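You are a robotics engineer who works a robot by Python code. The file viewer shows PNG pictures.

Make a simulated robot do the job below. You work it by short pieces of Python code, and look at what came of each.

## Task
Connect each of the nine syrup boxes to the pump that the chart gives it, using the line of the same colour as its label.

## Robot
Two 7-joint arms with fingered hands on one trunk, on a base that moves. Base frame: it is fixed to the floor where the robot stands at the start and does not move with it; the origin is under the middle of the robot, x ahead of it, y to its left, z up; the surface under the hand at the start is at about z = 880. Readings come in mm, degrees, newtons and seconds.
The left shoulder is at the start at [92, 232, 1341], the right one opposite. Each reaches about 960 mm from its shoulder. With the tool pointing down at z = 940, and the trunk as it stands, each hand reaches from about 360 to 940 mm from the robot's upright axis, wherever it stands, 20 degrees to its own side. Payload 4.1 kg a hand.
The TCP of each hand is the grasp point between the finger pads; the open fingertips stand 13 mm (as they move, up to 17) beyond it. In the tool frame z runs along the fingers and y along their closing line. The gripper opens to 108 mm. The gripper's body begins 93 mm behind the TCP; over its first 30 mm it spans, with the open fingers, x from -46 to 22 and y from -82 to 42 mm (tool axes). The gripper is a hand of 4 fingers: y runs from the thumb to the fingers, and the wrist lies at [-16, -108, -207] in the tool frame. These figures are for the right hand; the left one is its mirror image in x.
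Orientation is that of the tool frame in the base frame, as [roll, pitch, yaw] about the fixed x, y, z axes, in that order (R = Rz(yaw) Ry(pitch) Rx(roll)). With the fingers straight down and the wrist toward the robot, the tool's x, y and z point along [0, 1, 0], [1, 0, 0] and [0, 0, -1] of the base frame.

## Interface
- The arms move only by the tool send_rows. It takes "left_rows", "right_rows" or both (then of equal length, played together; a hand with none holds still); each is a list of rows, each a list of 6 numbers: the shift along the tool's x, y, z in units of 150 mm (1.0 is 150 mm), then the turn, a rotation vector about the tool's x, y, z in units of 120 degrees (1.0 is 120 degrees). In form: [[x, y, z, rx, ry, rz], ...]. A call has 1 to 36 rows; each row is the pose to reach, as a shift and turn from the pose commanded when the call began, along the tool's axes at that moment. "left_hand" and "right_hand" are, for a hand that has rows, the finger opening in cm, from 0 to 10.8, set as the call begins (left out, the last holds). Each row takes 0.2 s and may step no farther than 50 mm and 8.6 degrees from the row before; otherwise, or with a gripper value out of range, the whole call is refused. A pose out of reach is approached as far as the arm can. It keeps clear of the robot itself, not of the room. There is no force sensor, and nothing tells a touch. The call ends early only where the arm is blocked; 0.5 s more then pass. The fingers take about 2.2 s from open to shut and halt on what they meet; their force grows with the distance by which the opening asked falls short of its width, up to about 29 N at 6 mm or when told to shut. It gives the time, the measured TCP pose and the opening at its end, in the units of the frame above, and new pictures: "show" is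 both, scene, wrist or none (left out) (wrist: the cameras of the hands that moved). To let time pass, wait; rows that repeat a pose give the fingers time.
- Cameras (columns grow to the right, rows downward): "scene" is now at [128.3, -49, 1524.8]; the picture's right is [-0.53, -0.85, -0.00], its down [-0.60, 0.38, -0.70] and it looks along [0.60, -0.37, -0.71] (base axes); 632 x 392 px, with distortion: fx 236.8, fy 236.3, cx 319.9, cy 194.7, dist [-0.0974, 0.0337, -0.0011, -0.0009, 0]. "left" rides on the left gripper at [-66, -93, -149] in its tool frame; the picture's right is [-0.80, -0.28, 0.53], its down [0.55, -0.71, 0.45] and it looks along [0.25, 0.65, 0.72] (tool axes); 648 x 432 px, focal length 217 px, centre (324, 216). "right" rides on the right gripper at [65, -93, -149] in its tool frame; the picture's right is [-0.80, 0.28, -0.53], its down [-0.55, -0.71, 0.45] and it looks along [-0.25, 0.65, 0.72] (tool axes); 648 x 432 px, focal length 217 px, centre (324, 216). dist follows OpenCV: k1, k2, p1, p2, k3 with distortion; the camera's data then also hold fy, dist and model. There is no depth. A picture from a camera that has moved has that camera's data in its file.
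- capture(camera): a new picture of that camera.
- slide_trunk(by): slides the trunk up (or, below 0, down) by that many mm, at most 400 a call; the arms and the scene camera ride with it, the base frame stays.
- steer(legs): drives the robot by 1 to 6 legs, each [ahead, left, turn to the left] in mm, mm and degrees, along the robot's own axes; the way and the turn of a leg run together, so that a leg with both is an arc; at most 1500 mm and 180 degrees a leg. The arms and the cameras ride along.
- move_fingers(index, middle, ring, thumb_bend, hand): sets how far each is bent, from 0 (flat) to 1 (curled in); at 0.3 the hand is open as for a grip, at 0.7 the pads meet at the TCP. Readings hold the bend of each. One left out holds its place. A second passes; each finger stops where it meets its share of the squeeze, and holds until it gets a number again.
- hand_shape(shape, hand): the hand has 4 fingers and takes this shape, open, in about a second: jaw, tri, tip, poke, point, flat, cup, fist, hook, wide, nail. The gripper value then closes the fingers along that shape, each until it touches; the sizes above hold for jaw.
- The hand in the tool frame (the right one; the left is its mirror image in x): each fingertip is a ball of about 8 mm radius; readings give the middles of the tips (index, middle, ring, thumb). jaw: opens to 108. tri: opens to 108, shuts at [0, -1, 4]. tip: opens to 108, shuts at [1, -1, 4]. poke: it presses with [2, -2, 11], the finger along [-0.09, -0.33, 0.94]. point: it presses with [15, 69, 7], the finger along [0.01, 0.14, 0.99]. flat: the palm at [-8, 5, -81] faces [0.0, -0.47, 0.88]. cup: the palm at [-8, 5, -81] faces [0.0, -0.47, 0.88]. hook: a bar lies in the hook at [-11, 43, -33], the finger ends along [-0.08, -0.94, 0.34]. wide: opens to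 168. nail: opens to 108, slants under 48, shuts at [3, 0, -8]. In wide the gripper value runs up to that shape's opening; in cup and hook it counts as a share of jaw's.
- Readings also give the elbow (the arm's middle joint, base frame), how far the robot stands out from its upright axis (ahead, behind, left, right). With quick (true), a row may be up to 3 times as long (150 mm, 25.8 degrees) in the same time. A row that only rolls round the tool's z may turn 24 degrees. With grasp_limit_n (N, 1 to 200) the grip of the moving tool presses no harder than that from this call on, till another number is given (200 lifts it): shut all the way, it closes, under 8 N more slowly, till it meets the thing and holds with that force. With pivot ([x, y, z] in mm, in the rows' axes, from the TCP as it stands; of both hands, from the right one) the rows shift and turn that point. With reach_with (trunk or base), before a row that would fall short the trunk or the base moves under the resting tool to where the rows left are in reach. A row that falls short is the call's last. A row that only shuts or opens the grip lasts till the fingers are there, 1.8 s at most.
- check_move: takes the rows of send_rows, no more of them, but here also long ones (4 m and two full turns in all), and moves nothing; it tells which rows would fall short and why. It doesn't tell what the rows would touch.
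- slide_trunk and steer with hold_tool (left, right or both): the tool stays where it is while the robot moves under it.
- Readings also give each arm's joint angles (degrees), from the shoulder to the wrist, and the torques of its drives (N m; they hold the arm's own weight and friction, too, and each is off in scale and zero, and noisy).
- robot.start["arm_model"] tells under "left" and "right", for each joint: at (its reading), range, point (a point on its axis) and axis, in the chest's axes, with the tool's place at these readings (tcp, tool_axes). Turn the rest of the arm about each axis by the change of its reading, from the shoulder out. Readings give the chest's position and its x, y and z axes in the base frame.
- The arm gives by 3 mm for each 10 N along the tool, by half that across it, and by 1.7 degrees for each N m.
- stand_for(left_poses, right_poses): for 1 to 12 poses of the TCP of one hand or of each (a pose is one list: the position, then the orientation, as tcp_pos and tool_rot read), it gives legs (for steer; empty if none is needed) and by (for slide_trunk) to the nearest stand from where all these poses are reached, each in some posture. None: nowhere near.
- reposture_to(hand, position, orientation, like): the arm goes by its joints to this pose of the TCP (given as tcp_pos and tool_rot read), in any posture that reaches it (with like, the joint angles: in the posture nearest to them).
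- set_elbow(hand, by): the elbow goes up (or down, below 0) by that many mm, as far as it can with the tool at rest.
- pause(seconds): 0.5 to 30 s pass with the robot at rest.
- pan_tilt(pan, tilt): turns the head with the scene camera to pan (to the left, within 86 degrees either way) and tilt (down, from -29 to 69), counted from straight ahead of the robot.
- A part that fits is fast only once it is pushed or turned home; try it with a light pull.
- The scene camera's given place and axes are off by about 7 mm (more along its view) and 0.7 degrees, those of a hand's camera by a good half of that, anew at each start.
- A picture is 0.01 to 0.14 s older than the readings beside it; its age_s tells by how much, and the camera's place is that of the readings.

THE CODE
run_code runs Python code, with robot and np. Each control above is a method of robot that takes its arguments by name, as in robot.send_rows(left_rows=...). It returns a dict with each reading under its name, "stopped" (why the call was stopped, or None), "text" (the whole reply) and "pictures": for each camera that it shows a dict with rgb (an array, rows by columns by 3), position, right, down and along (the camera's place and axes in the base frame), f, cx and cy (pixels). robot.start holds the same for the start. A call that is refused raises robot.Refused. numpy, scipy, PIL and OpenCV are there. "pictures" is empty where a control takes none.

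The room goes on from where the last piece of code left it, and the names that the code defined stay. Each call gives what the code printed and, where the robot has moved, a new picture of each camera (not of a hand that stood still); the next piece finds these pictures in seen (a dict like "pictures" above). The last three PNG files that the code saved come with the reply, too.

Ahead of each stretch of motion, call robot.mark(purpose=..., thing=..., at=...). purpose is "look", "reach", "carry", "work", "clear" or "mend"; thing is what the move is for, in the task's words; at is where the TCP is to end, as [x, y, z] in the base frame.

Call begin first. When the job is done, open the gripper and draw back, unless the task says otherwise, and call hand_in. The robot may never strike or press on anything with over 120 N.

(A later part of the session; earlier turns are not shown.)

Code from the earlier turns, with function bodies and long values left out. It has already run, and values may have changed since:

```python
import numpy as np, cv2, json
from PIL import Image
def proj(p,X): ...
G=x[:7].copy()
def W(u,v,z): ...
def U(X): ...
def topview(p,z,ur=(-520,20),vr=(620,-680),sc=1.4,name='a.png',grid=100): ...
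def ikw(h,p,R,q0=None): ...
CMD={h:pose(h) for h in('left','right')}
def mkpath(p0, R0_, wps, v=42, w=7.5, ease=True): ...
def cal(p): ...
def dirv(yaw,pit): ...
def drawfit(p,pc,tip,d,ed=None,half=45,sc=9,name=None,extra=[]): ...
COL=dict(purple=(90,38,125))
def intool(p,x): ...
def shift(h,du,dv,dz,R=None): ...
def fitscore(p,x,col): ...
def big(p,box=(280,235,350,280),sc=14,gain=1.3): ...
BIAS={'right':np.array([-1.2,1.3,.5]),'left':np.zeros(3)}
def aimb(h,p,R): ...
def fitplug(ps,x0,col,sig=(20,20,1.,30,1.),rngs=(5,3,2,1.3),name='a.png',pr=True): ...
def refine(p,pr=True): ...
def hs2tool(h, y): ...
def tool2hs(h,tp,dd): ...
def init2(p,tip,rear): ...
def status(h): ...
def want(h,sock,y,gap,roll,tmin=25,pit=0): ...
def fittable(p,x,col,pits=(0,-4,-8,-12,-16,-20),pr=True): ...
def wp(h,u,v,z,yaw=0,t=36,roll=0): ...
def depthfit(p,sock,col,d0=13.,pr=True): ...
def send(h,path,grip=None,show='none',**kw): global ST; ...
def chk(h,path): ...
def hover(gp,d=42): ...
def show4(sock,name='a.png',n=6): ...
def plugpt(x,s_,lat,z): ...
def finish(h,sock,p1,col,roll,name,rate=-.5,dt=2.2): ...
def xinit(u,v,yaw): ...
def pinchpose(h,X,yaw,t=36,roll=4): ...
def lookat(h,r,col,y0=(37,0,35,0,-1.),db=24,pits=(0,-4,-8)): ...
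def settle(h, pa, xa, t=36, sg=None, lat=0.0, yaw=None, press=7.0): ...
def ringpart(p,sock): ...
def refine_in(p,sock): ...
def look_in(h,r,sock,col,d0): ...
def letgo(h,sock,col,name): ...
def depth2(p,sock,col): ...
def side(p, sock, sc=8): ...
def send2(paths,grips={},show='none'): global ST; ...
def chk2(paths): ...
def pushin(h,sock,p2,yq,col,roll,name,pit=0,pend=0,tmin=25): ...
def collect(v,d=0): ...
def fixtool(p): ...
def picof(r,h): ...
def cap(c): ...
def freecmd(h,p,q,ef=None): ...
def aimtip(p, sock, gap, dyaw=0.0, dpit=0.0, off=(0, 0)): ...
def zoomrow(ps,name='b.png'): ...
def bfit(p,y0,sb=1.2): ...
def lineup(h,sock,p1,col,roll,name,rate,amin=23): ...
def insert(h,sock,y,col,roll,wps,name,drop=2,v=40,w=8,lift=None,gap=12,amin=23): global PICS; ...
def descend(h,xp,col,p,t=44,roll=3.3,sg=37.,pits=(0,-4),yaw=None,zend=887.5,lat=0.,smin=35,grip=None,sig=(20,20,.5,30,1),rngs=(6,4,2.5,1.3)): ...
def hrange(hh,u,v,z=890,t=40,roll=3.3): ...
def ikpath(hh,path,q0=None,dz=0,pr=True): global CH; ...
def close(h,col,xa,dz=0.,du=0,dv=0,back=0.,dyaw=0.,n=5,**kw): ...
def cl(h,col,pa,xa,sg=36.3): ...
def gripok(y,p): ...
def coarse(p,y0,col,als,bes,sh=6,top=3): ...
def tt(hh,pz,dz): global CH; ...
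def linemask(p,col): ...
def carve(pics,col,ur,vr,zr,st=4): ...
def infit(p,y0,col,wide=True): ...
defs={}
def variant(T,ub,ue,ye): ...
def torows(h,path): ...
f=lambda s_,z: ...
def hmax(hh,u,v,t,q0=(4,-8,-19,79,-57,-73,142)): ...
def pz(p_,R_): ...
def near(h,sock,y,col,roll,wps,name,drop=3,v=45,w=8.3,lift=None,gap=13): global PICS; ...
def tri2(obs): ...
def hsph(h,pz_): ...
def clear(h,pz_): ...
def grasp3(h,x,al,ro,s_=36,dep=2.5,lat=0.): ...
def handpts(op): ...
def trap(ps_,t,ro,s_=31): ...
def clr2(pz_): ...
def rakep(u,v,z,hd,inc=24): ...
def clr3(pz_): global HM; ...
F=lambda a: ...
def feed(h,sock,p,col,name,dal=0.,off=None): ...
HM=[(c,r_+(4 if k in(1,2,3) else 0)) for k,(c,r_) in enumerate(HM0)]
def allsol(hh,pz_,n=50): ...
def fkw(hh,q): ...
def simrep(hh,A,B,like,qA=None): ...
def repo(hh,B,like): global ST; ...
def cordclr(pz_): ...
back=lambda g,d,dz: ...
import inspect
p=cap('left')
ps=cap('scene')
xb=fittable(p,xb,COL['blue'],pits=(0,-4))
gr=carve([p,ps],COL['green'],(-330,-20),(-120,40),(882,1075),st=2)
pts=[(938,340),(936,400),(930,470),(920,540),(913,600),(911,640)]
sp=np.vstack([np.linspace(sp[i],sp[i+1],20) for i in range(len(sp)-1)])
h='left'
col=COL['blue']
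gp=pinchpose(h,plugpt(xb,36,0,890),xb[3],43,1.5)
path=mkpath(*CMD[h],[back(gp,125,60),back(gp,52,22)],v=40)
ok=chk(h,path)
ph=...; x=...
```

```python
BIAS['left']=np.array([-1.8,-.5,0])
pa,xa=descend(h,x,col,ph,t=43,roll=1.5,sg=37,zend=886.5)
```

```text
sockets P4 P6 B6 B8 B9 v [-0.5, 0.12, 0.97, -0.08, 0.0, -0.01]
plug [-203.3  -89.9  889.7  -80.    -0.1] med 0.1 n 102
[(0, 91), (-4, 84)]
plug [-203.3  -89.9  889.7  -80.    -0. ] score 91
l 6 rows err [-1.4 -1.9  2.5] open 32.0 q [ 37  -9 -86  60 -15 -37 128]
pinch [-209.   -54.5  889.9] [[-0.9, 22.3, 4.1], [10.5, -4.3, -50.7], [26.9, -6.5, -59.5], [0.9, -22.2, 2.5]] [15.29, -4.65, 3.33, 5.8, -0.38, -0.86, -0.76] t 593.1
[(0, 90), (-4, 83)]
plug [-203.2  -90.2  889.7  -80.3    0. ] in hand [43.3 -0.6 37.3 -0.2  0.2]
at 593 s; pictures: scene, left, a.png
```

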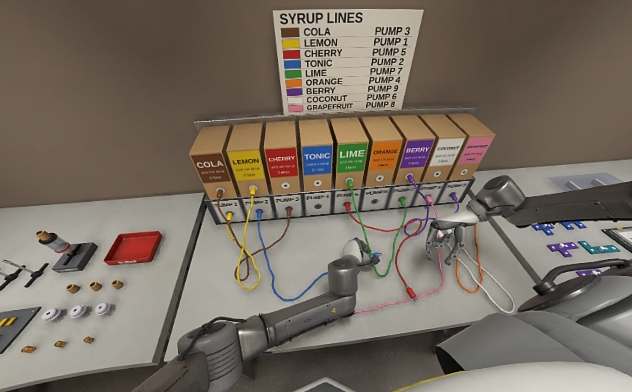

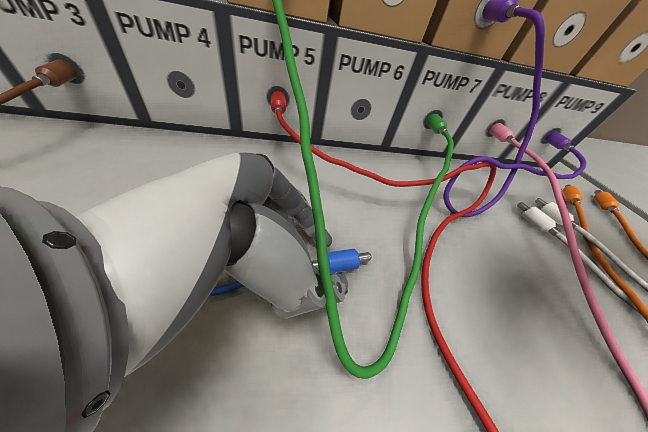

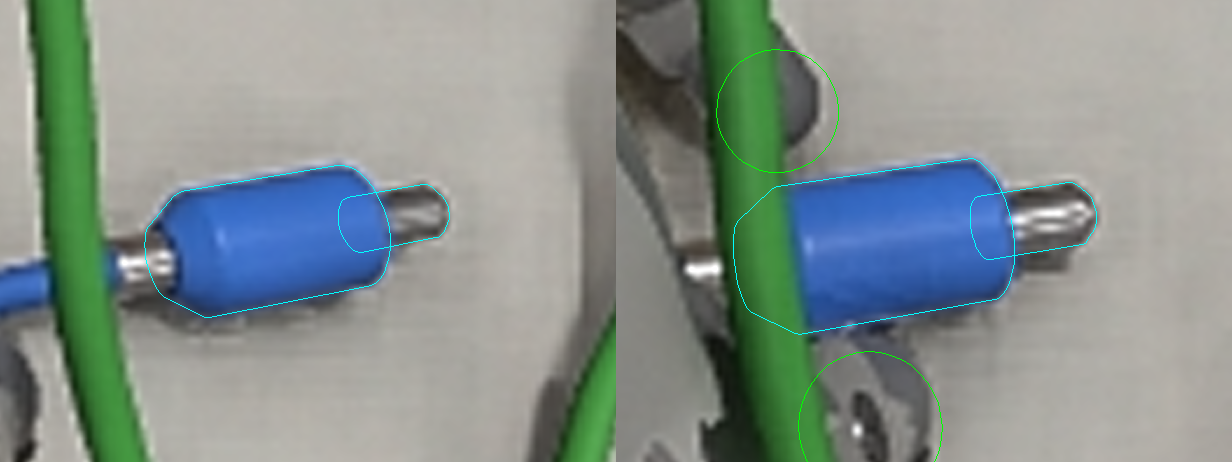

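```python
Rb,y=cl(h,col,pa,xa)
y=infit(Rb,y,col);print(y,Rb['score'],Rb['tips'][[0,3]])
```

```text
l 5 rows err [-1.7  0.4  3.3] open 15.9 q [ 38  -9 -87  59 -15 -36 131]
pinch [-208.8  -52.7  889.4] [[-1.1, 12.7, 3.9], [8.9, -1.7, -63.4], [26.9, -5.0, -71.7], [-0.4, -14.9, 3.0]] [14.46, -5.41, 3.49, 5.27, -0.09, -0.75, -0.55] t 594.6
in hand [44.  -0.8 38.   0.4  0.7] [(79, 44.0)] hrel 0.3
[44.5 -0.8 37.6 -0.   1.6] 82.2067319990913 [[ -1.1  12.7   3.9]
 [ -0.4 -14.9   3. ]]
at 595 s; pictures: scene, left, b.png
```

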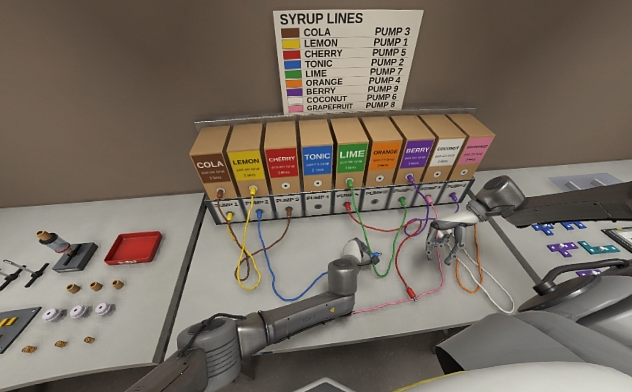

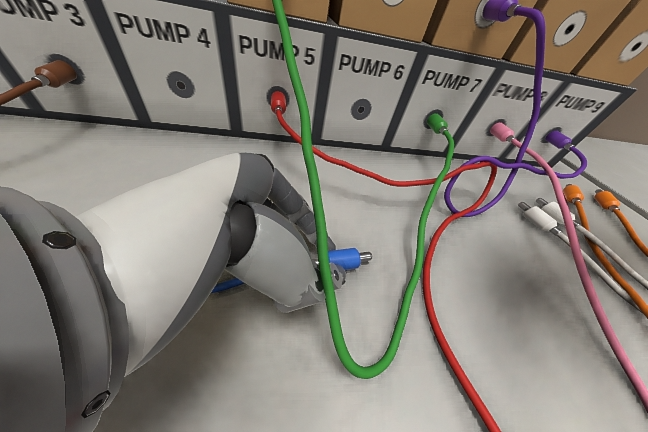

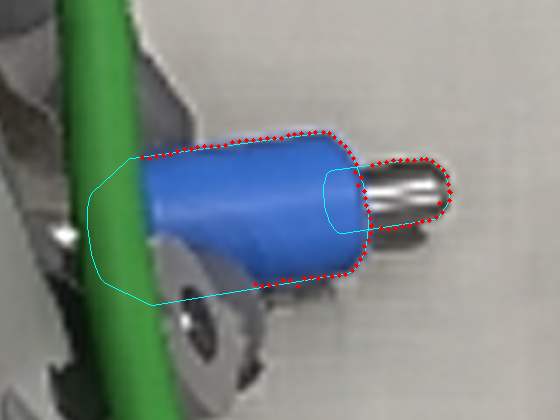

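```python
sock=('B',4);roll=62;name='blue line into TONIC box'
g=CMD[h]
wps=[back(g,55,20),wp(h,-220,65,930,-66,44,12),wp(h,-195,100,995,-38,44,40),wp(h,-120,114,1050,-10,43,58)]
pre=aimb(h,*want(h,sock,y-[3,0,0,0,0],12,roll))
path=mkpath(*CMD[h],wps+[pre],v=45,w=8.3);chk(h,path);o=ikpath(h,path)
GRN=np.array([(-40,4,1061),(-67,4,1055),(-119,3,1033),(-171,1,1005),(-217,-4,971),(-254,-12,941),(-277,-26,912)],float);GRN=np.vstack([np.linspace(GRN[i],GRN[i+1],8) for i in range(6)])
tp,dd=hs2tool(h,y)
for k,q in enumerate(path):
    S=hsph(h,q)+[(U(q[0]+q[1]@tp),6)]
    print(k,U(q[0]).round(),min((round(np.linalg.norm(GRN-c,axis=1).min()-r_),j) for j,(c,r_) in enumerate(S)),clear(h,q),o[k][2])
```

```text
16 every row is in reach
max err 0 bad rows [] min margin 2 last [36, -21, -30, 72, 0, -75, 156]
0 [-209.  -34.  895.] (-6, 3) {'table': (2, 5), 'rack': (166, 7), 'yel': (249, 17)} [22, -14, -65, 61, -17, -35, 98]
1 [-215.   -2.  907.] (13, 2) {'table': (14, 5), 'rack': (172, 7), 'yel': (226, 17)} [20, -9, -64, 70, -13, -39, 93]
2 [-219.   34.  919.] (36, 1) {'table': (25, 5), 'rack': (177, 7), 'yel': (209, 16)} [18, -6, -62, 79, -11, -46, 95]
3 [-220.   63.  929.] (46, 19) {'table': (33, 5), 'rack': (179, 7), 'yel': (190, 15)} [17, -4, -60, 84, -10, -53, 98]
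4 [-217.   76.  940.] (51, 19) {'table': (43, 5), 'rack': (178, 7), 'yel': (180, 15)} [17, -4, -58, 87, -8, -58, 102]
5 [-214.   86.  953.] (56, 19) {'table': (53, 5), 'rack': (177, 7), 'yel': (172, 15)} [17, -5, -57, 90, -5, -63, 107]
6 [-210.   93.  966.] (61, 19) {'table': (65, 5), 'rack': (176, 7), 'yel': (167, 15)} [18, -5, -55, 92, -3, -68, 112]
7 [-205.   99.  980.] (66, 19) {'table': (76, 5), 'rack': (175, 7), 'yel': (164, 15)} [19, -6, -53, 94, -1, -73, 117]
8 [-198.  103.  993.] (71, 19) {'table': (88, 5), 'rack': (172, 7), 'yel': (163, 15)} [20, -7, -50, 94, 2, -77, 123]
9 [-187.  106. 1007.] (76, 19) {'table': (101, 5), 'rack': (166, 6), 'yel': (162, 9)} [20, -9, -48, 94, 2, -79, 128]
10 [-172.  109. 1022.] (82, 19) {'table': (114, 5), 'rack': (155, 6), 'yel': (158, 9)} [21, -11, -45, 94, 1, -81, 133]
11 [-153.  113. 1036.] (89, 19) {'table': (128, 5), 'rack': (139, 5), 'yel': (152, 9)} [22, -14, -42, 92, 1, -81, 139]
12 [-130.  116. 1048.] (96, 19) {'table': (139, 5), 'rack': (117, 5), 'yel': (145, 9)} [24, -16, -39, 89, 0, -81, 145]
13 [ -93.  118. 1056.] (96, 0) {'table': (146, 6), 'rack': (81, 5), 'yel': (138, 9)} [29, -19, -35, 82, 0, -79, 151]
14 [ -64.  115. 1060.] (93, 0) {'table': (149, 6), 'rack': (53, 5), 'yel': (139, 9)} [34, -20, -32, 76, 0, -77, 154]
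15 [ -50.  114. 1061.] (91, 0) {'table': (151, 6), 'rack': (39, 5), 'yel': (140, 9)} [36, -21, -30, 72, 0, -75, 156]
at 595 s; pictures: scene
```

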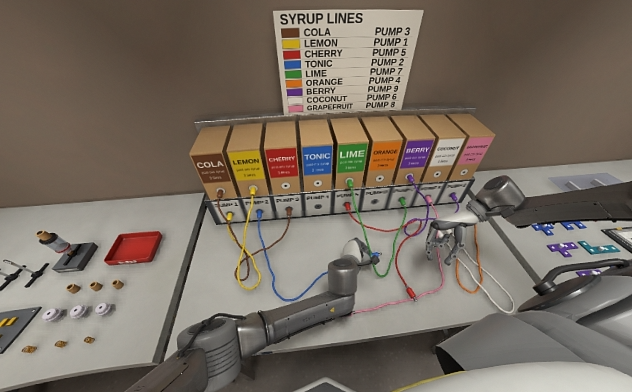

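```python
BIAS['left']=np.array([-1.,0,0])
wps=[back(g,55,24),wp(h,-220,65,932,-66,44,14),wp(h,-195,100,995,-38,43,40),wp(h,-120,114,1050,-10,42,57)]
ok=insert(h,sock,y,col,roll,wps,name,lift=back(g,5,12),v=45,w=8.3,drop=3,gap=12);print(ok);show4(sock)
```

```text
l 16 rows err [-2.1 -1.7  0.4] open 11.3 q [ 42  -8 -47  78  14 -74 172]
sockets P4 B3 B4 B6 v [0.1, 1.25, -0.41, -0.25, 0.1, -0.1]
t 598.2 y [43.8 -1.7 38.   1.1  0.1] score [(74, 43.8)] tip off [-11.5  -5.2  -0.1] [-2.9 -0.4]
   tips [[-0.5, 12.8, 4.9], [0.1, -12.5, 2.4]] rate -0.1
l 1 rows err [-1.2 -1.   1. ] open 13.3 q [ 41 -10 -46  77  10 -75 173]
sockets P4 B3 B4 B6 v [-0.07, 0.47, -0.25, -0.05, 0.03, 0.01]
t 599.5 y [43.2 -2.5 38.2  1.4 -1.4] score [(74, 43.2)] tip off [-7.  -1.  -1.2] [0.1 1. ]
l 5 rows err [-2.5  0.6 -0.6] open 12.2 q [ 45  -9 -45  73  14 -74 172]
   depth ('B', 4) [ 7.1  0.1 -0.1 -1.1  1.3] sd 0.34 score 46
   torq6 0.92
l 3 rows err [-8.1  0.2 -0.6] open 10.9 q [ 47  -9 -45  70  16 -72 172]
   depth ('B', 4) [14.   0.2 -0.2 -0.1 -1.2] sd 0.37 score 51
   torq6 2.8
l 2 rows err [-0.5  0.3 -1.4] open 10.8 q [ 46  -9 -45  72  15 -73 173]
   depth ('B', 4) [13.9  0.2 -0.2 -0.  -0.7] sd 0.38 score 57
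   torq6 1.03
True
at 603 s; pictures: scene, left, a.png
```

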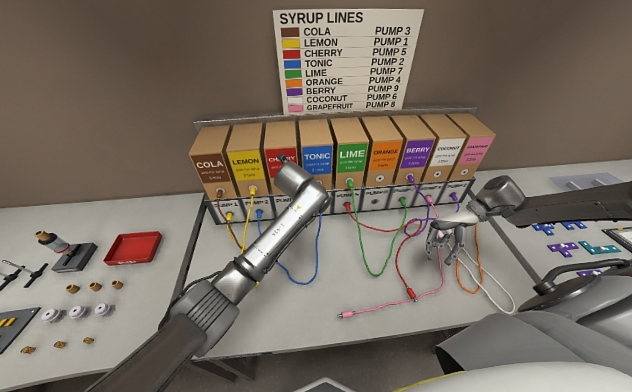

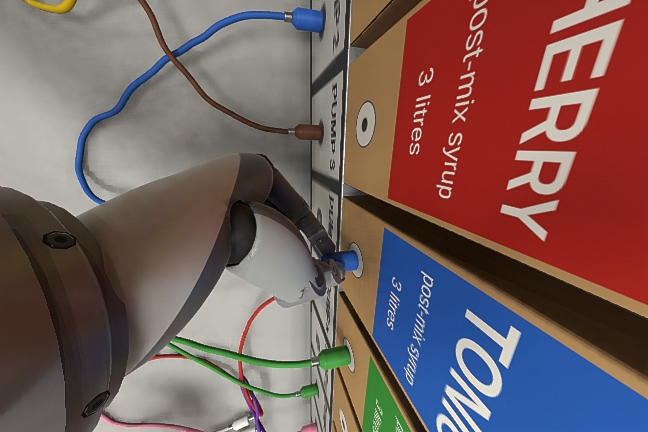

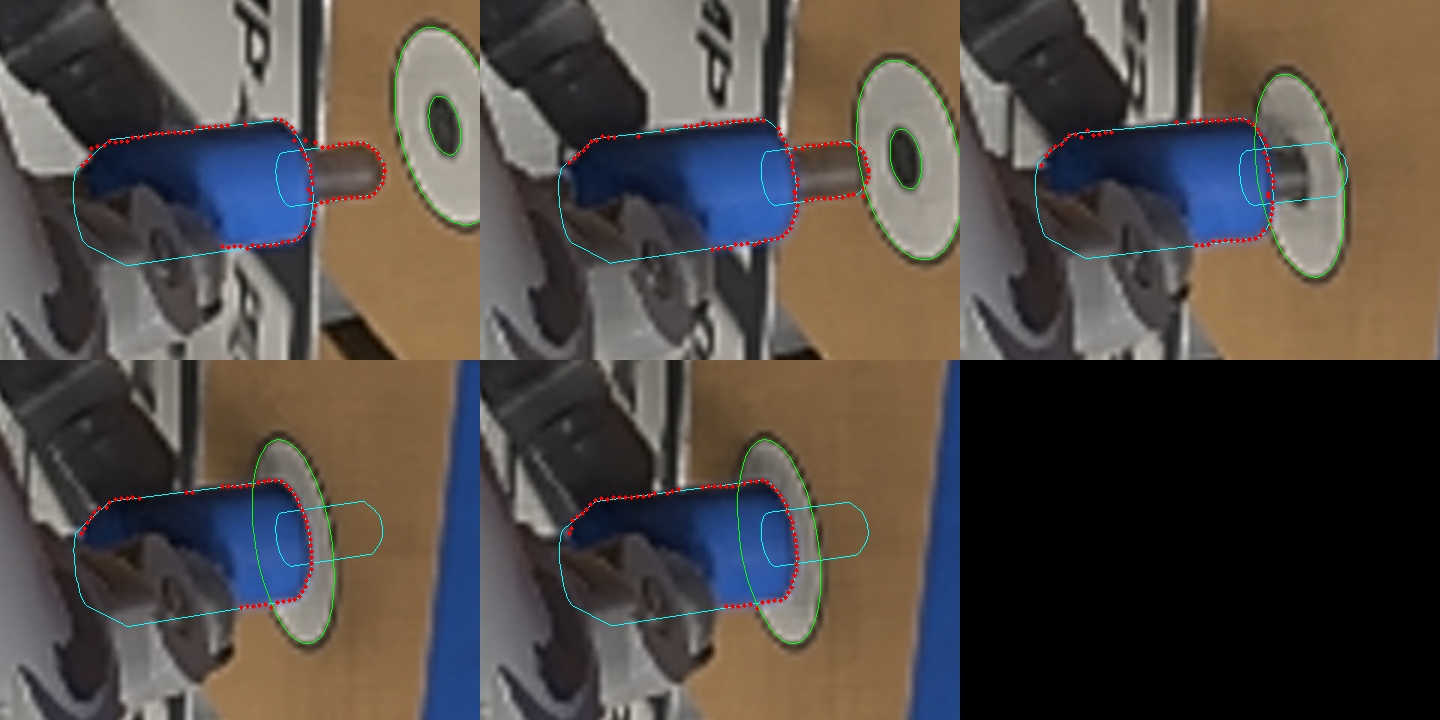

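```python
p,d=letgo(h,sock,col,name)
for s_,c_ in [(('B',5),'green'),(('P',3),'brown'),(('P',2),'blue')]:
    try: depthfit(p,s_,COL[c_])
    except Exception as e: print(e)
```

```text
l 5 rows err [ 1.  -0.9  0.7] open 31.6 q [ 45  -6 -44  77  16 -76 172]
   depth ('B', 4) [14.   0.1 -0.1 -0.6 -0.6] sd 0.37 score 53
   depth ('B', 5) [14.   0.1 -0.2 -1.4  1.1] sd 0.3 score 56
   depth ('P', 3) [13.7  0.4 -0.1 -0.2  0.3] sd 0.35 score 47
   depth ('P', 2) [14.1 -0.4  0.2  1.3 -3. ] sd 0.31 score 52
at 605 s; pictures: scene, left, c.png
```

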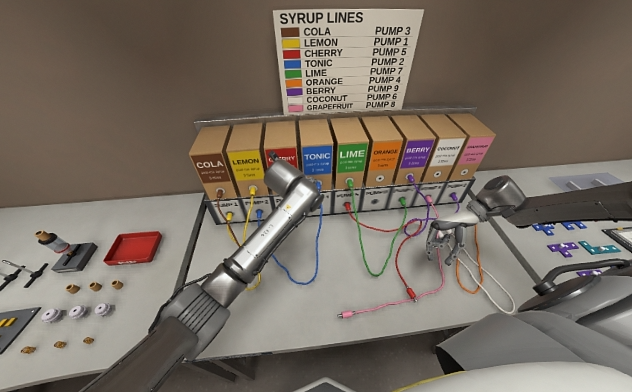

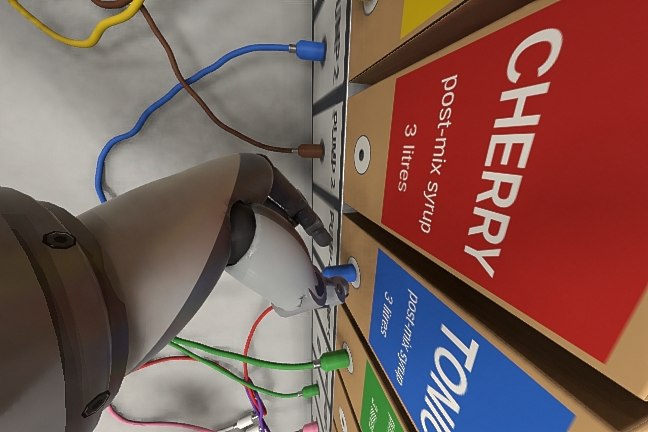

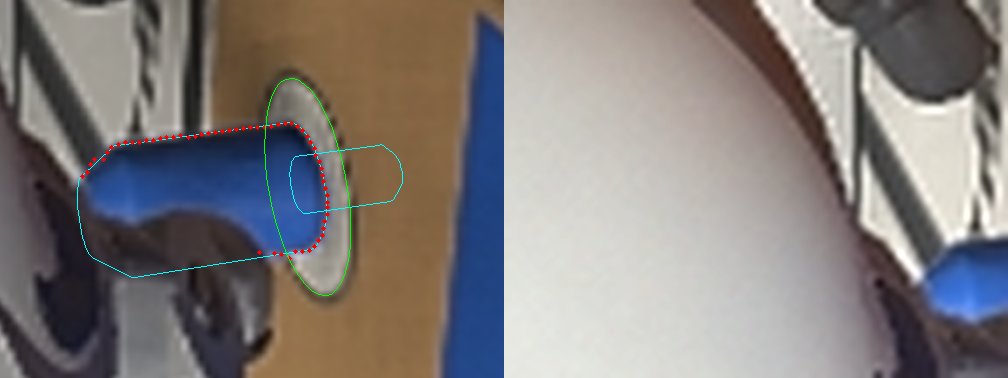

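```python
pq=cap('right');ps=cap('scene');refine(pq)
Image.fromarray(pq['rgb']).resize((1296,864),Image.LANCZOS).save('a.png')
topview(ps,886,name='b.png')
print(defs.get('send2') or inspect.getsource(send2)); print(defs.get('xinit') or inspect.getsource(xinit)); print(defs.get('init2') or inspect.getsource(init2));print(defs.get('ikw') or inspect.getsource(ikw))
print(robot.start['arm_model']['right']['range'],U([0,0,0]),G)
```

```text
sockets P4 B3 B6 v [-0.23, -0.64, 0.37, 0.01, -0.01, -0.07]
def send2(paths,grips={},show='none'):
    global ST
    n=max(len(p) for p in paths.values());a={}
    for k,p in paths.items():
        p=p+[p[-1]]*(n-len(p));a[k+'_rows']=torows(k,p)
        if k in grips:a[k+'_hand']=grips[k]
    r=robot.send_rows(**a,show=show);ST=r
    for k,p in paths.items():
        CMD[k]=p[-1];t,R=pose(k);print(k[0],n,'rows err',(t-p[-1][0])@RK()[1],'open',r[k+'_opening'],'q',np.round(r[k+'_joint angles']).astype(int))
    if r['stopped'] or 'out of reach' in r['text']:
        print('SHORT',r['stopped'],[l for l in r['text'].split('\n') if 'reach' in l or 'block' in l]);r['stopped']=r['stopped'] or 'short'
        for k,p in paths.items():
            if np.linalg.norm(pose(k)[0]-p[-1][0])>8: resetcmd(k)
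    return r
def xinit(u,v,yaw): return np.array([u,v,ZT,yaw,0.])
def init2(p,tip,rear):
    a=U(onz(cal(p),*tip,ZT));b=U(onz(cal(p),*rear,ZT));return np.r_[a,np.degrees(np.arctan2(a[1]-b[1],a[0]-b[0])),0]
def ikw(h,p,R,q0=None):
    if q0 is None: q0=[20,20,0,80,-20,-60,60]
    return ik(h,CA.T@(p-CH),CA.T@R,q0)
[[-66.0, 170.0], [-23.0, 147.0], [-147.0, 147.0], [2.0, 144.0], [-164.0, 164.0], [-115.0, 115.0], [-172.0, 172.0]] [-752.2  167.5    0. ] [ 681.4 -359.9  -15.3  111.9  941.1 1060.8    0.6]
at 605 s; pictures: a.png, b.png
```

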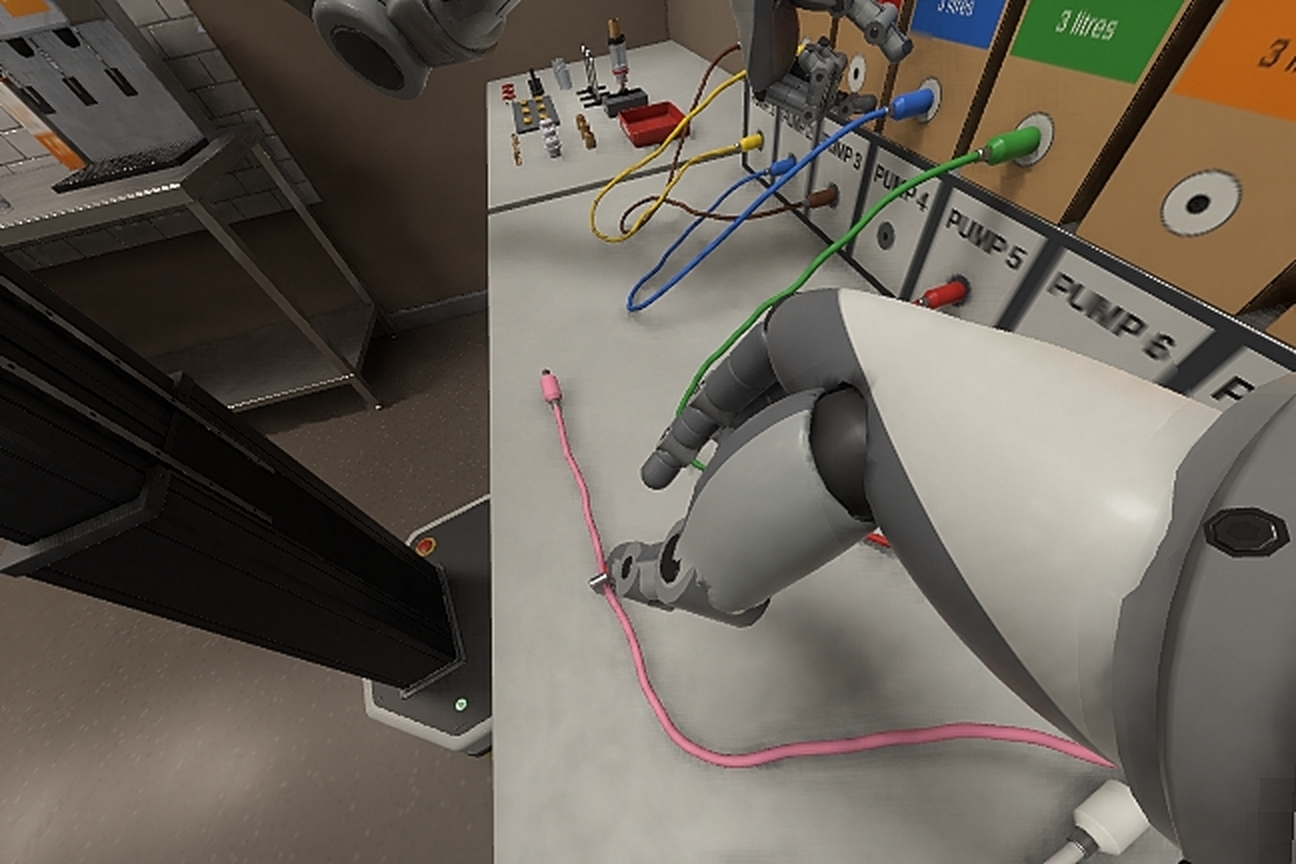

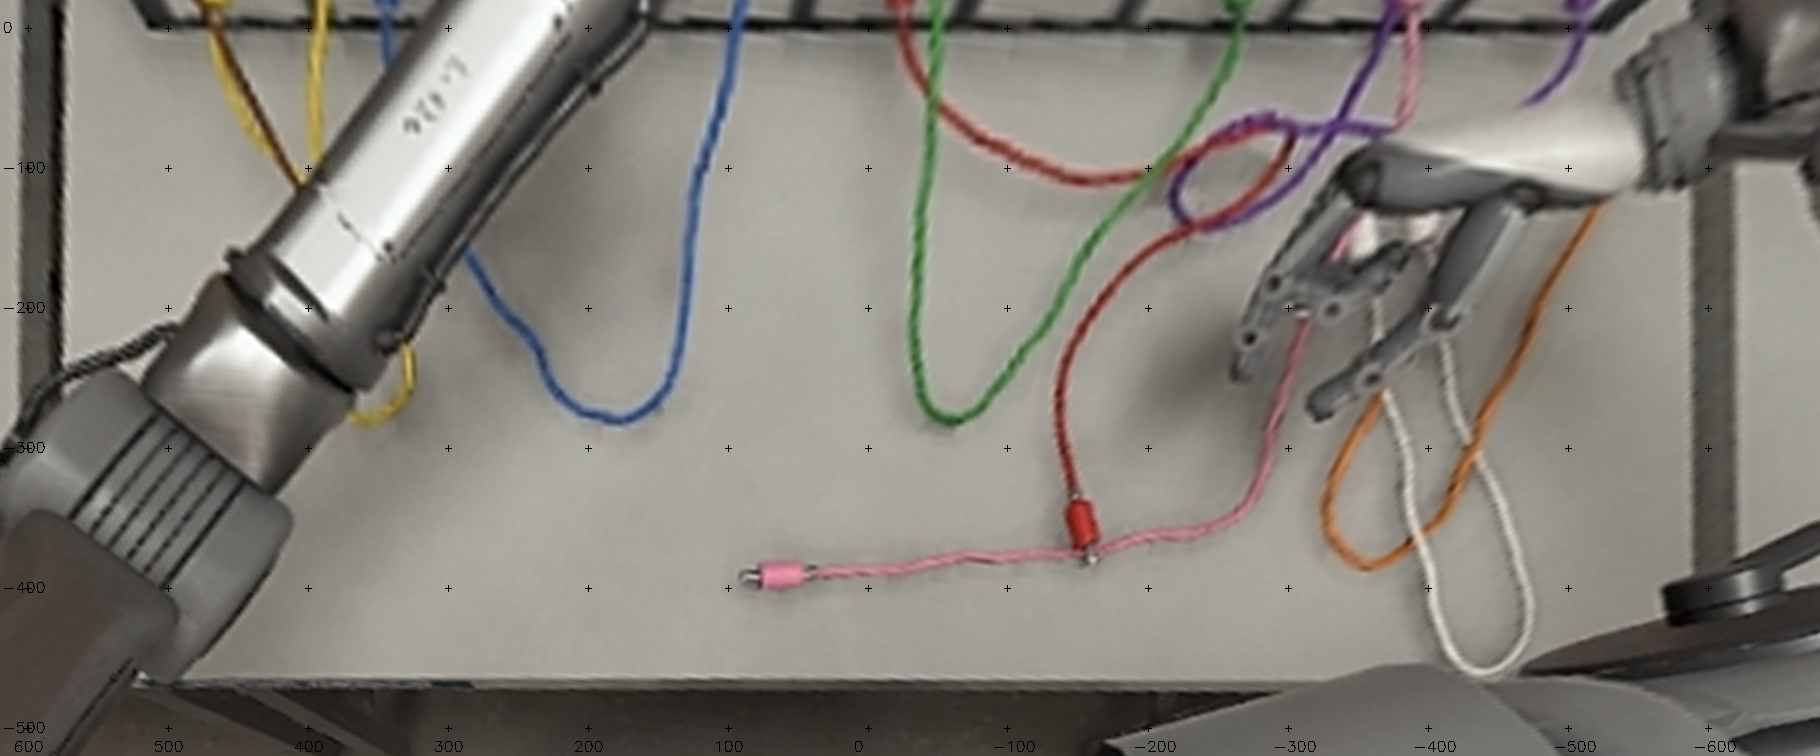

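```python
h='right';col=COL['red']
refine(ps)
xr=fitplug([ps],xinit(-380,-156,194),col,name=None);print(xr)
gp=pinchpose(h,plugpt(xr,36,0,890),xr[3],43,3.3);print(U(gp[0]))
sols=allsol(h,gp,60)
yq=np.array([41,0,36,-.5,1.])
wps=[wp(h,-375,-130,925,180,43,5),wp(h,-410,-30,935,140,43,8),wp(h,-405,100,945,95,43,15),wp(h,-330,195,1000,50,42,35),wp(h,-200,224,1050,15,42,55),want(h,('B',3),yq,12,60)]
path=mkpath(*gp,wps,v=45,w=8.3);print(len(path))
for q in sols:
    o=ikpath(h,path,list(q))
```

```text
sockets P6 B6 B8 B9 v [0.02, -0.0, 0.03, -0.01, -0.01, -0.01]
plug [-381.  -148.4  889.7  193.6    0. ] med 0.06 n 35
[-381.  -148.4  889.7  193.6    0. ]
[-343.8 -137.7  892.8]
   [ 30  66 -67  87 121 -77 -65] 0.0 38
   [ 66   6 135  88  81  98  16] 0.0 12
   [ 32  65 -82  67 -49  77  91] 0.0 38
   [ 21  63 -51  88 113 -84 -61] 0.0 31
   [  55    0  114   64  -76 -112 -140] 0.0 3
28
max err 0 bad rows [] min margin 7 last [22, -15, -1, 101, -13, -87, 142]
max err 683 bad rows [6, 7, 8, 9, 10, 11, 12, 13, 14, 15, 16, 17, 18, 19, 20, 21, 22, 23, 24, 25, 26, 27] min margin 2 last [157, -21, 145, 142, 162, 27, 170]
max err 0 bad rows [] min margin 7 last [22, -15, -1, 101, -13, -87, 142]
max err 0 bad rows [] min margin 7 last [22, -15, -1, 101, -13, -87, 142]
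max err 293 bad rows [12, 13, 14, 15, 16, 17, 18, 19, 20, 21, 22, 23, 24, 25, 26, 27] min margin 2 last [111, -21, 145, 96, -47, -44, 62]
at 605 s; pictures: none, as the robot has not moved
```

```python
for q in (sols[0],sols[2]):
    o=ikpath(h,path,list(q));print([a[2] for a in o[::2]])
p1=mkpath(*CMD[h],[hover(gp,48)],v=45,w=8.3)
full=p1[1::2]+[gp]+path
print(len(full));chk(h,full)
```

```text
max err 0 bad rows [] min margin 7 last [22, -15, -1, 101, -13, -87, 142]
[[18, 65, -49, 92, 114, -82, -57], [6, 70, -37, 103, 115, -73, -44], [-5, 69, -27, 112, 110, -62, -29], [-11, 71, -30, 122, 100, -42, -10], [-2, 78, -59, 130, 56, -12, 41], [-13, 65, -51, 131, 16, -23, 82], [-20, 49, -44, 134, 4, -42, 91], [-21, 33, -40, 136, 1, -58, 95], [-19, 17, -38, 136, -4, -74, 102], [-14, 5, -35, 135, -9, -87, 110], [-9, -3, -29, 132, -10, -91, 120], [-1, -10, -22, 126, -12, -94, 131], [10, -13, -13, 115, -12, -92, 139], [20, -15, -3, 104, -13, -88, 142]]
max err 0 bad rows [] min margin 7 last [22, -15, -1, 101, -13, -87, 142]
[[30, 68, -80, 72, -49, 74, 95], [24, 76, -77, 84, -42, 62, 104], [20, 80, -78, 95, -34, 45, 109], [19, 82, -85, 109, -18, 23, 105], [8, 80, -76, 125, 18, -1, 78], [-13, 66, -52, 131, 14, -23, 84], [-20, 49, -44, 134, 4, -42, 91], [-21, 33, -40, 136, 1, -58, 95], [-19, 17, -38, 136, -4, -74, 102], [-14, 5, -35, 135, -9, -87, 110], [-9, -3, -29, 132, -10, -91, 120], [-1, -10, -22, 126, -12, -94, 131], [10, -13, -13, 115, -12, -92, 139], [20, -15, -3, 104, -13, -88, 142]]
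33
33 right hand would fall short: row 28, 29, 30, 31, 32, 33 (row 28: the arm would meet the other arm; short by 13.0 mm and 3.0 degrees; the last pose is in reach with the trunk moved by -200.0 mm; with reach_with the robot looks for a place from which the rows are in reach)
at 605 s; pictures: scene
```

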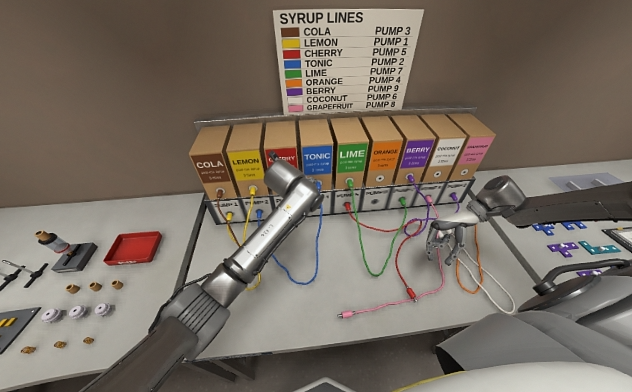

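```python
L='left'
pl=mkpath(*CMD[L],[shift(L,-22,25,25),wp(L,-170,320,1135,-12,43,42),wp(L,-290,520,1135,-40,44,10)],v=45,w=8.3)
print(len(pl),len(p1));ikpath(L,pl)
def chk2(paths):
    n=max(len(p_) for p_ in paths.values());a={}
    for k,p_ in paths.items():
        p_=p_+[p_[-1]]*(n-len(p_))
        if n>36:p_=[p_[i] for i in np.linspace(0,n-1,36).astype(int)]
        a[k+'_rows']=torows(k,p_)
    t=robot.check_move(**a)['text'];t=' | '.join(l for l in t.split('\n') if 'fingertips' not in l);print(n,t[:700]);return t.startswith('every row is in reach')
full=p1+[gp]+path
chk2({L:pl,h:full})
```

```text
13 8
max err 0 bad rows [] min margin 4 last [6, 40, -21, 139, 20, -79, 100]
37 every row is in reach
at 605 s; pictures: scene
```

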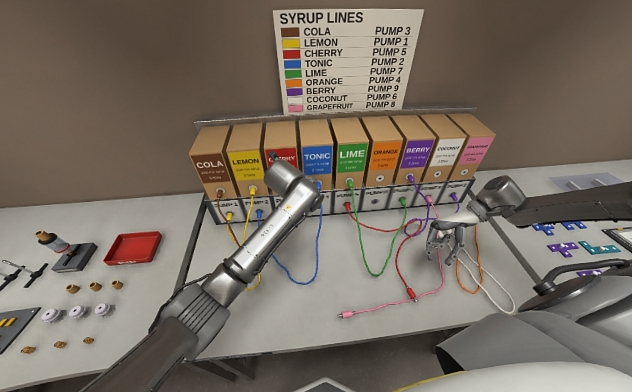

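```python
p1=mkpath(*CMD[h],[hover(gp,48)],v=25,w=4.2);print(len(p1))
robot.mark(purpose='reach',thing='red line, free plug',at=list(map(float,gp[0])))
r=send2({L:pl,h:p1},{h:2.9},show='wrist');ph=picof(r,h);refine(ph);status(h)
x=fitplug([ph],xr,col,rngs=(8,6,4,2.5,1.3),name=None);x=fittable(ph,x,col,pits=(4,0,-4));print(x,fitscore(ph,x,col))
Image.fromarray(drawfit(ph,cal(ph),W(*x[:3]),dirv(*x[3:]),half=50,sc=7)).save('a.png')
```

```text
13
l 13 rows err [-1.4 -0.3  1.4] open 31.5 q [ 12  59 -36 140  17 -68 121]
r 13 rows err [-0.2  1.7 -1.6] open 27.5 q [ 31  65 -73  68 -54  83  97]
sockets  v 0
pinch [-314.9 -128.6  923.5] [[0.1, 22.5, 5.5], [-10.4, -4.0, -50.9], [-26.9, -7.0, -59.7], [-0.8, -23.3, 3.0]] [9.53, 12.88, 4.26, 2.11, 1.06, 0.75, 0.18] t 608.3
plug [-380.8 -146.7  889.4  193.8    0.8] med 0.15 n 93
[(4, 77), (0, 79), (-4, 68)]
[-380.4 -146.9  889.7  193.8    0. ] 79.09254846042823
at 608 s; pictures: scene, right, left, a.png
```

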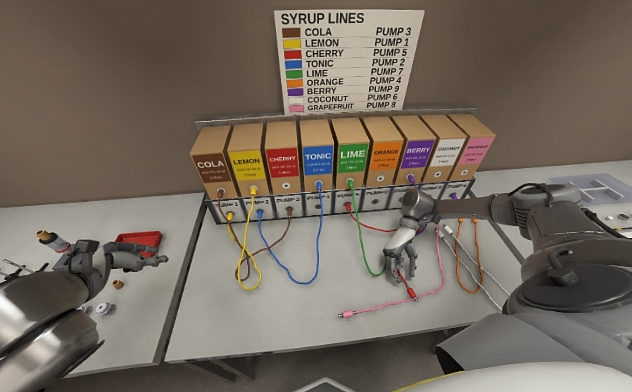

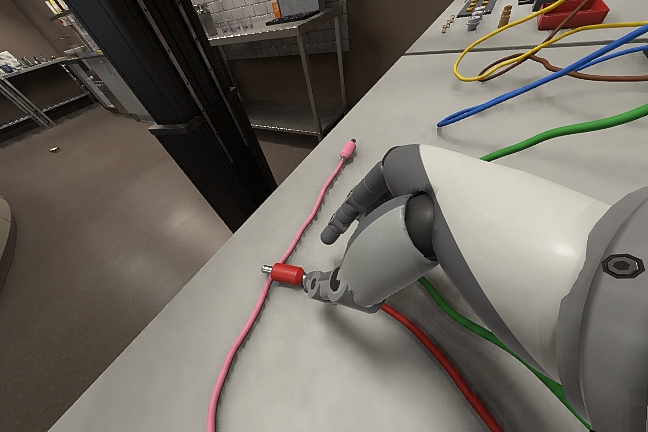

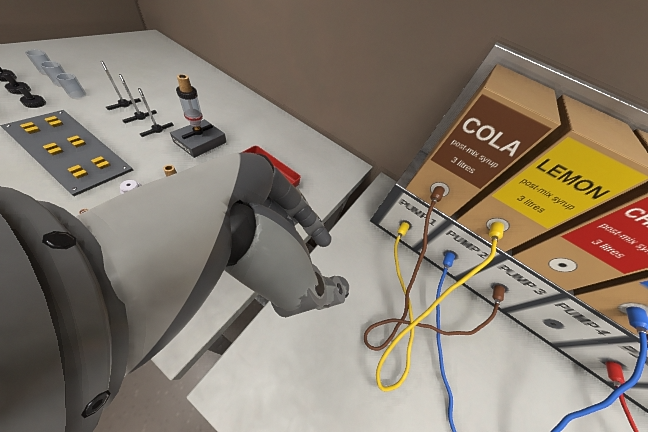

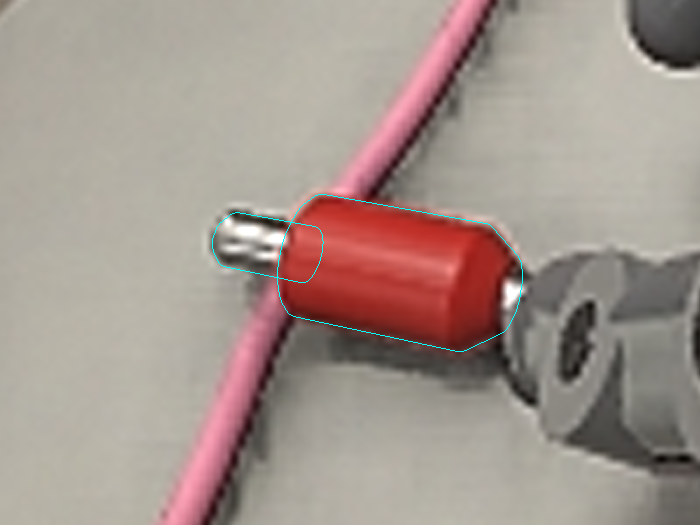

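```python
BIAS['right']=np.array([-.2,1.5,-.8])
pa,xa=descend(h,x,col,ph,t=43,roll=3.3,sg=37,zend=886.5,pits=(4,2,0))
```

```text
sockets  v 0
plug [-380.5 -146.8  889.6  193.8    0.2] med 0.17 n 95
[(4, 76), (2, 79), (0, 79)]
plug [-380.  -147.   891.1  193.8    2. ] score 79
r 5 rows err [0.8 1.3 5.2] open 27.7 q [ 28  64 -74  66 -54  80  93]
pinch [-345.4 -141.4  891.4] [[1.5, 21.4, 4.1], [-10.4, -4.0, -50.9], [-26.9, -7.0, -59.7], [-0.8, -23.3, 3.0]] [6.96, 11.68, 2.5, 0.4, 0.05, -0.78, -0.19] t 609.7
[(4, 80), (2, 81), (0, 77)]
plug [-379.2 -149.4  891.1  194.     2. ] in hand [41.2 -0.2 37.2 -2.6  0.7]
at 610 s; pictures: scene, right, a.png
```

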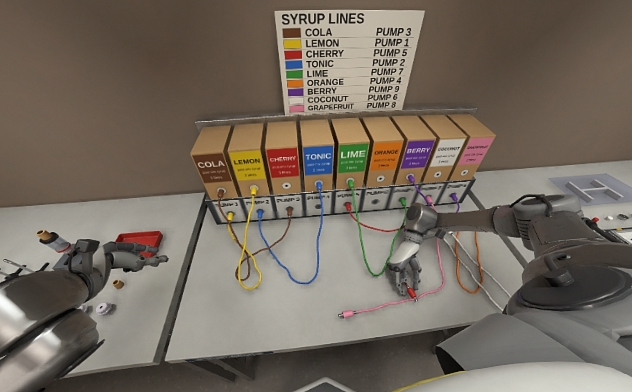

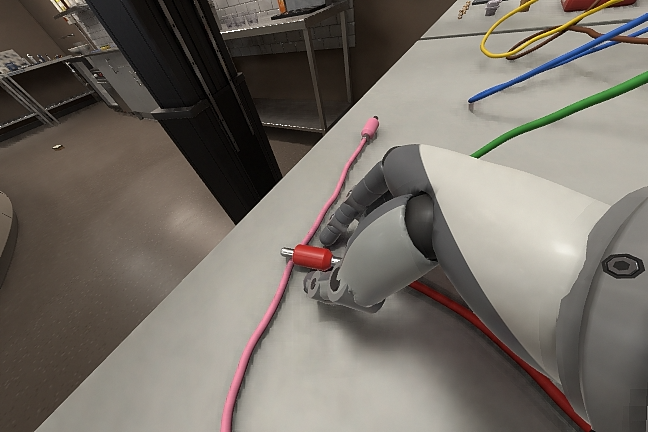

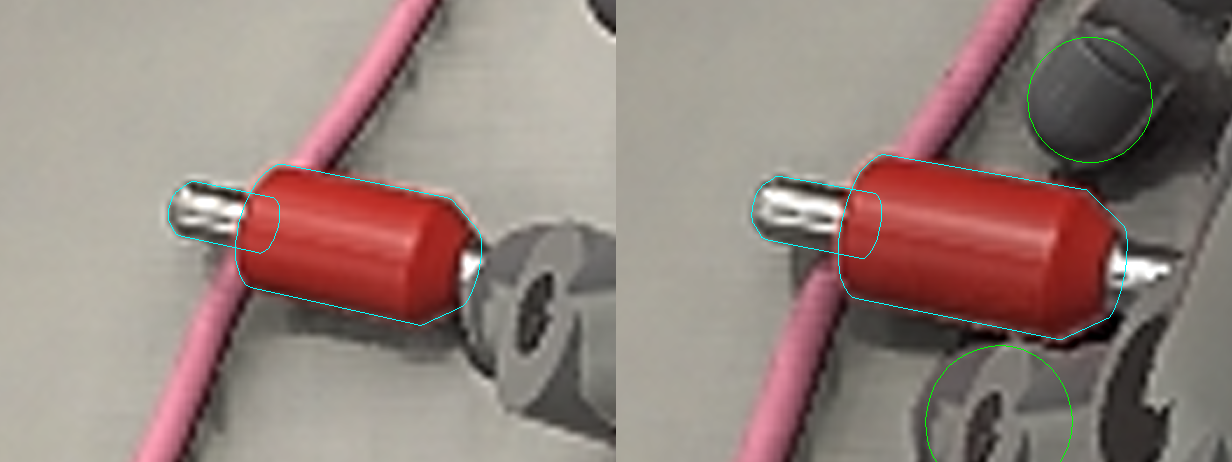

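```python
x2=fitplug([ph,pa],xa,col,sig=(20,20,10,30,10),rngs=(3,2,1.3,1.3),name='a.png');print(tool2hs(h,*intool(pa,x2)))
x3=fitplug([pa],x2,col,sig=(20,20,10,30,10),rngs=(2,1.3,1.3),name=None);print(tool2hs(h,*intool(pa,x3)),fitscore(pa,x3,col),fitscore(pa,x2,col))
Image.fromarray(big(pa,(260,215,370,320),9,1.3)).save('b.png')
```

```text
plug [-387.4 -145.4  879.4  197.1    4. ] med 0.26 n 183
[ 39.3  -3.4  43.6   6.4 -12.4]
plug [-381.5 -147.4  886.   193.2   -1.6] med 0.16 n 108
[44.7  0.7 39.  -0.5 -2. ] 79.77143295509981 57.4493123037044
at 610 s; pictures: a.png, b.png
```

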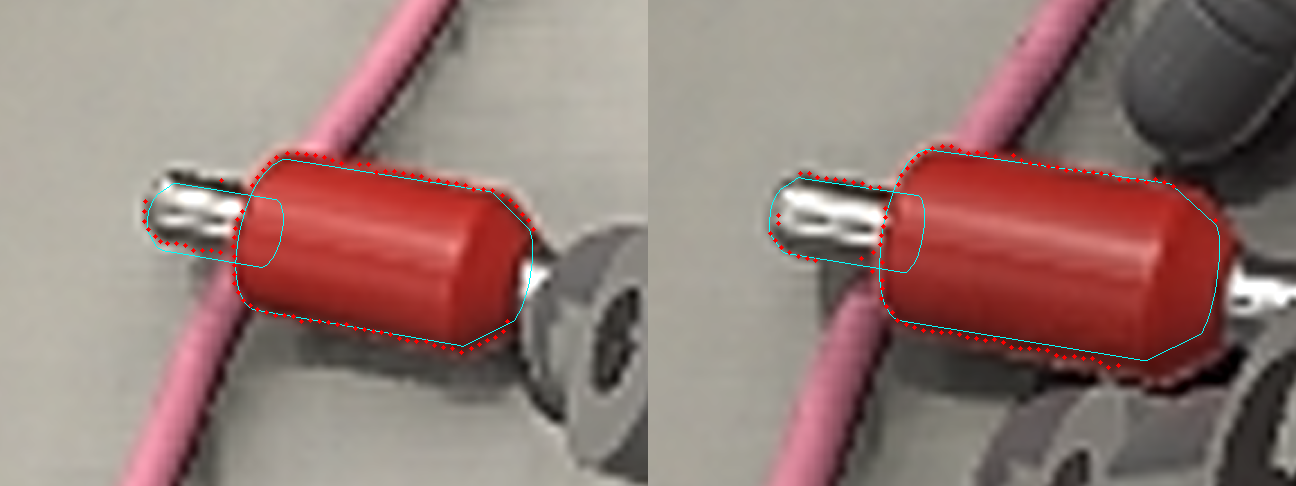

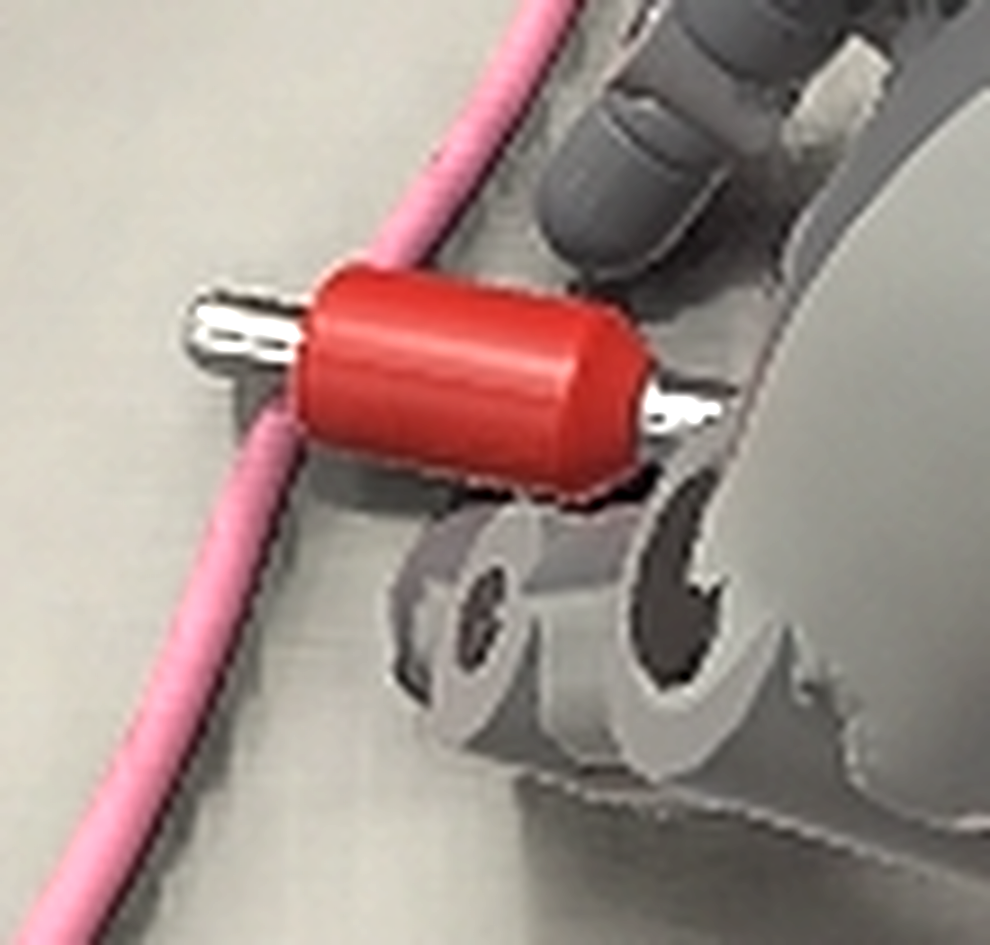

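```python
pa['yy']=np.array([42.5,0,37.8,-1.7,-.3])
Rb,y=cl(h,col,pa,xa)
y=infit(Rb,y,col);print(y,Rb['score'],Rb['tips'][[0,3]])
```

```text
r 5 rows err [1.3 3.4 5.2] open 11.3 q [ 27  64 -74  66 -54  80  93]
pinch [-345.9 -140.   889.8] [[2.2, 14.9, 5.2], [-10.2, -3.1, -54.6], [-27.4, -6.7, -64.6], [1.0, -11.6, 1.8]] [6.27, 13.08, 1.7, -1.08, -1.17, -2.03, -0.37] t 611.2
in hand [41.3  1.7 37.   1.4  0.9] [(76, 41.3)] hrel 0.5
[41.2  0.9 37.1  1.7  0.7] 76.10294612296194 [[  2.2  14.9   5.2]
 [  1.  -11.6   1.8]]
at 611 s; pictures: scene, right, b.png
```

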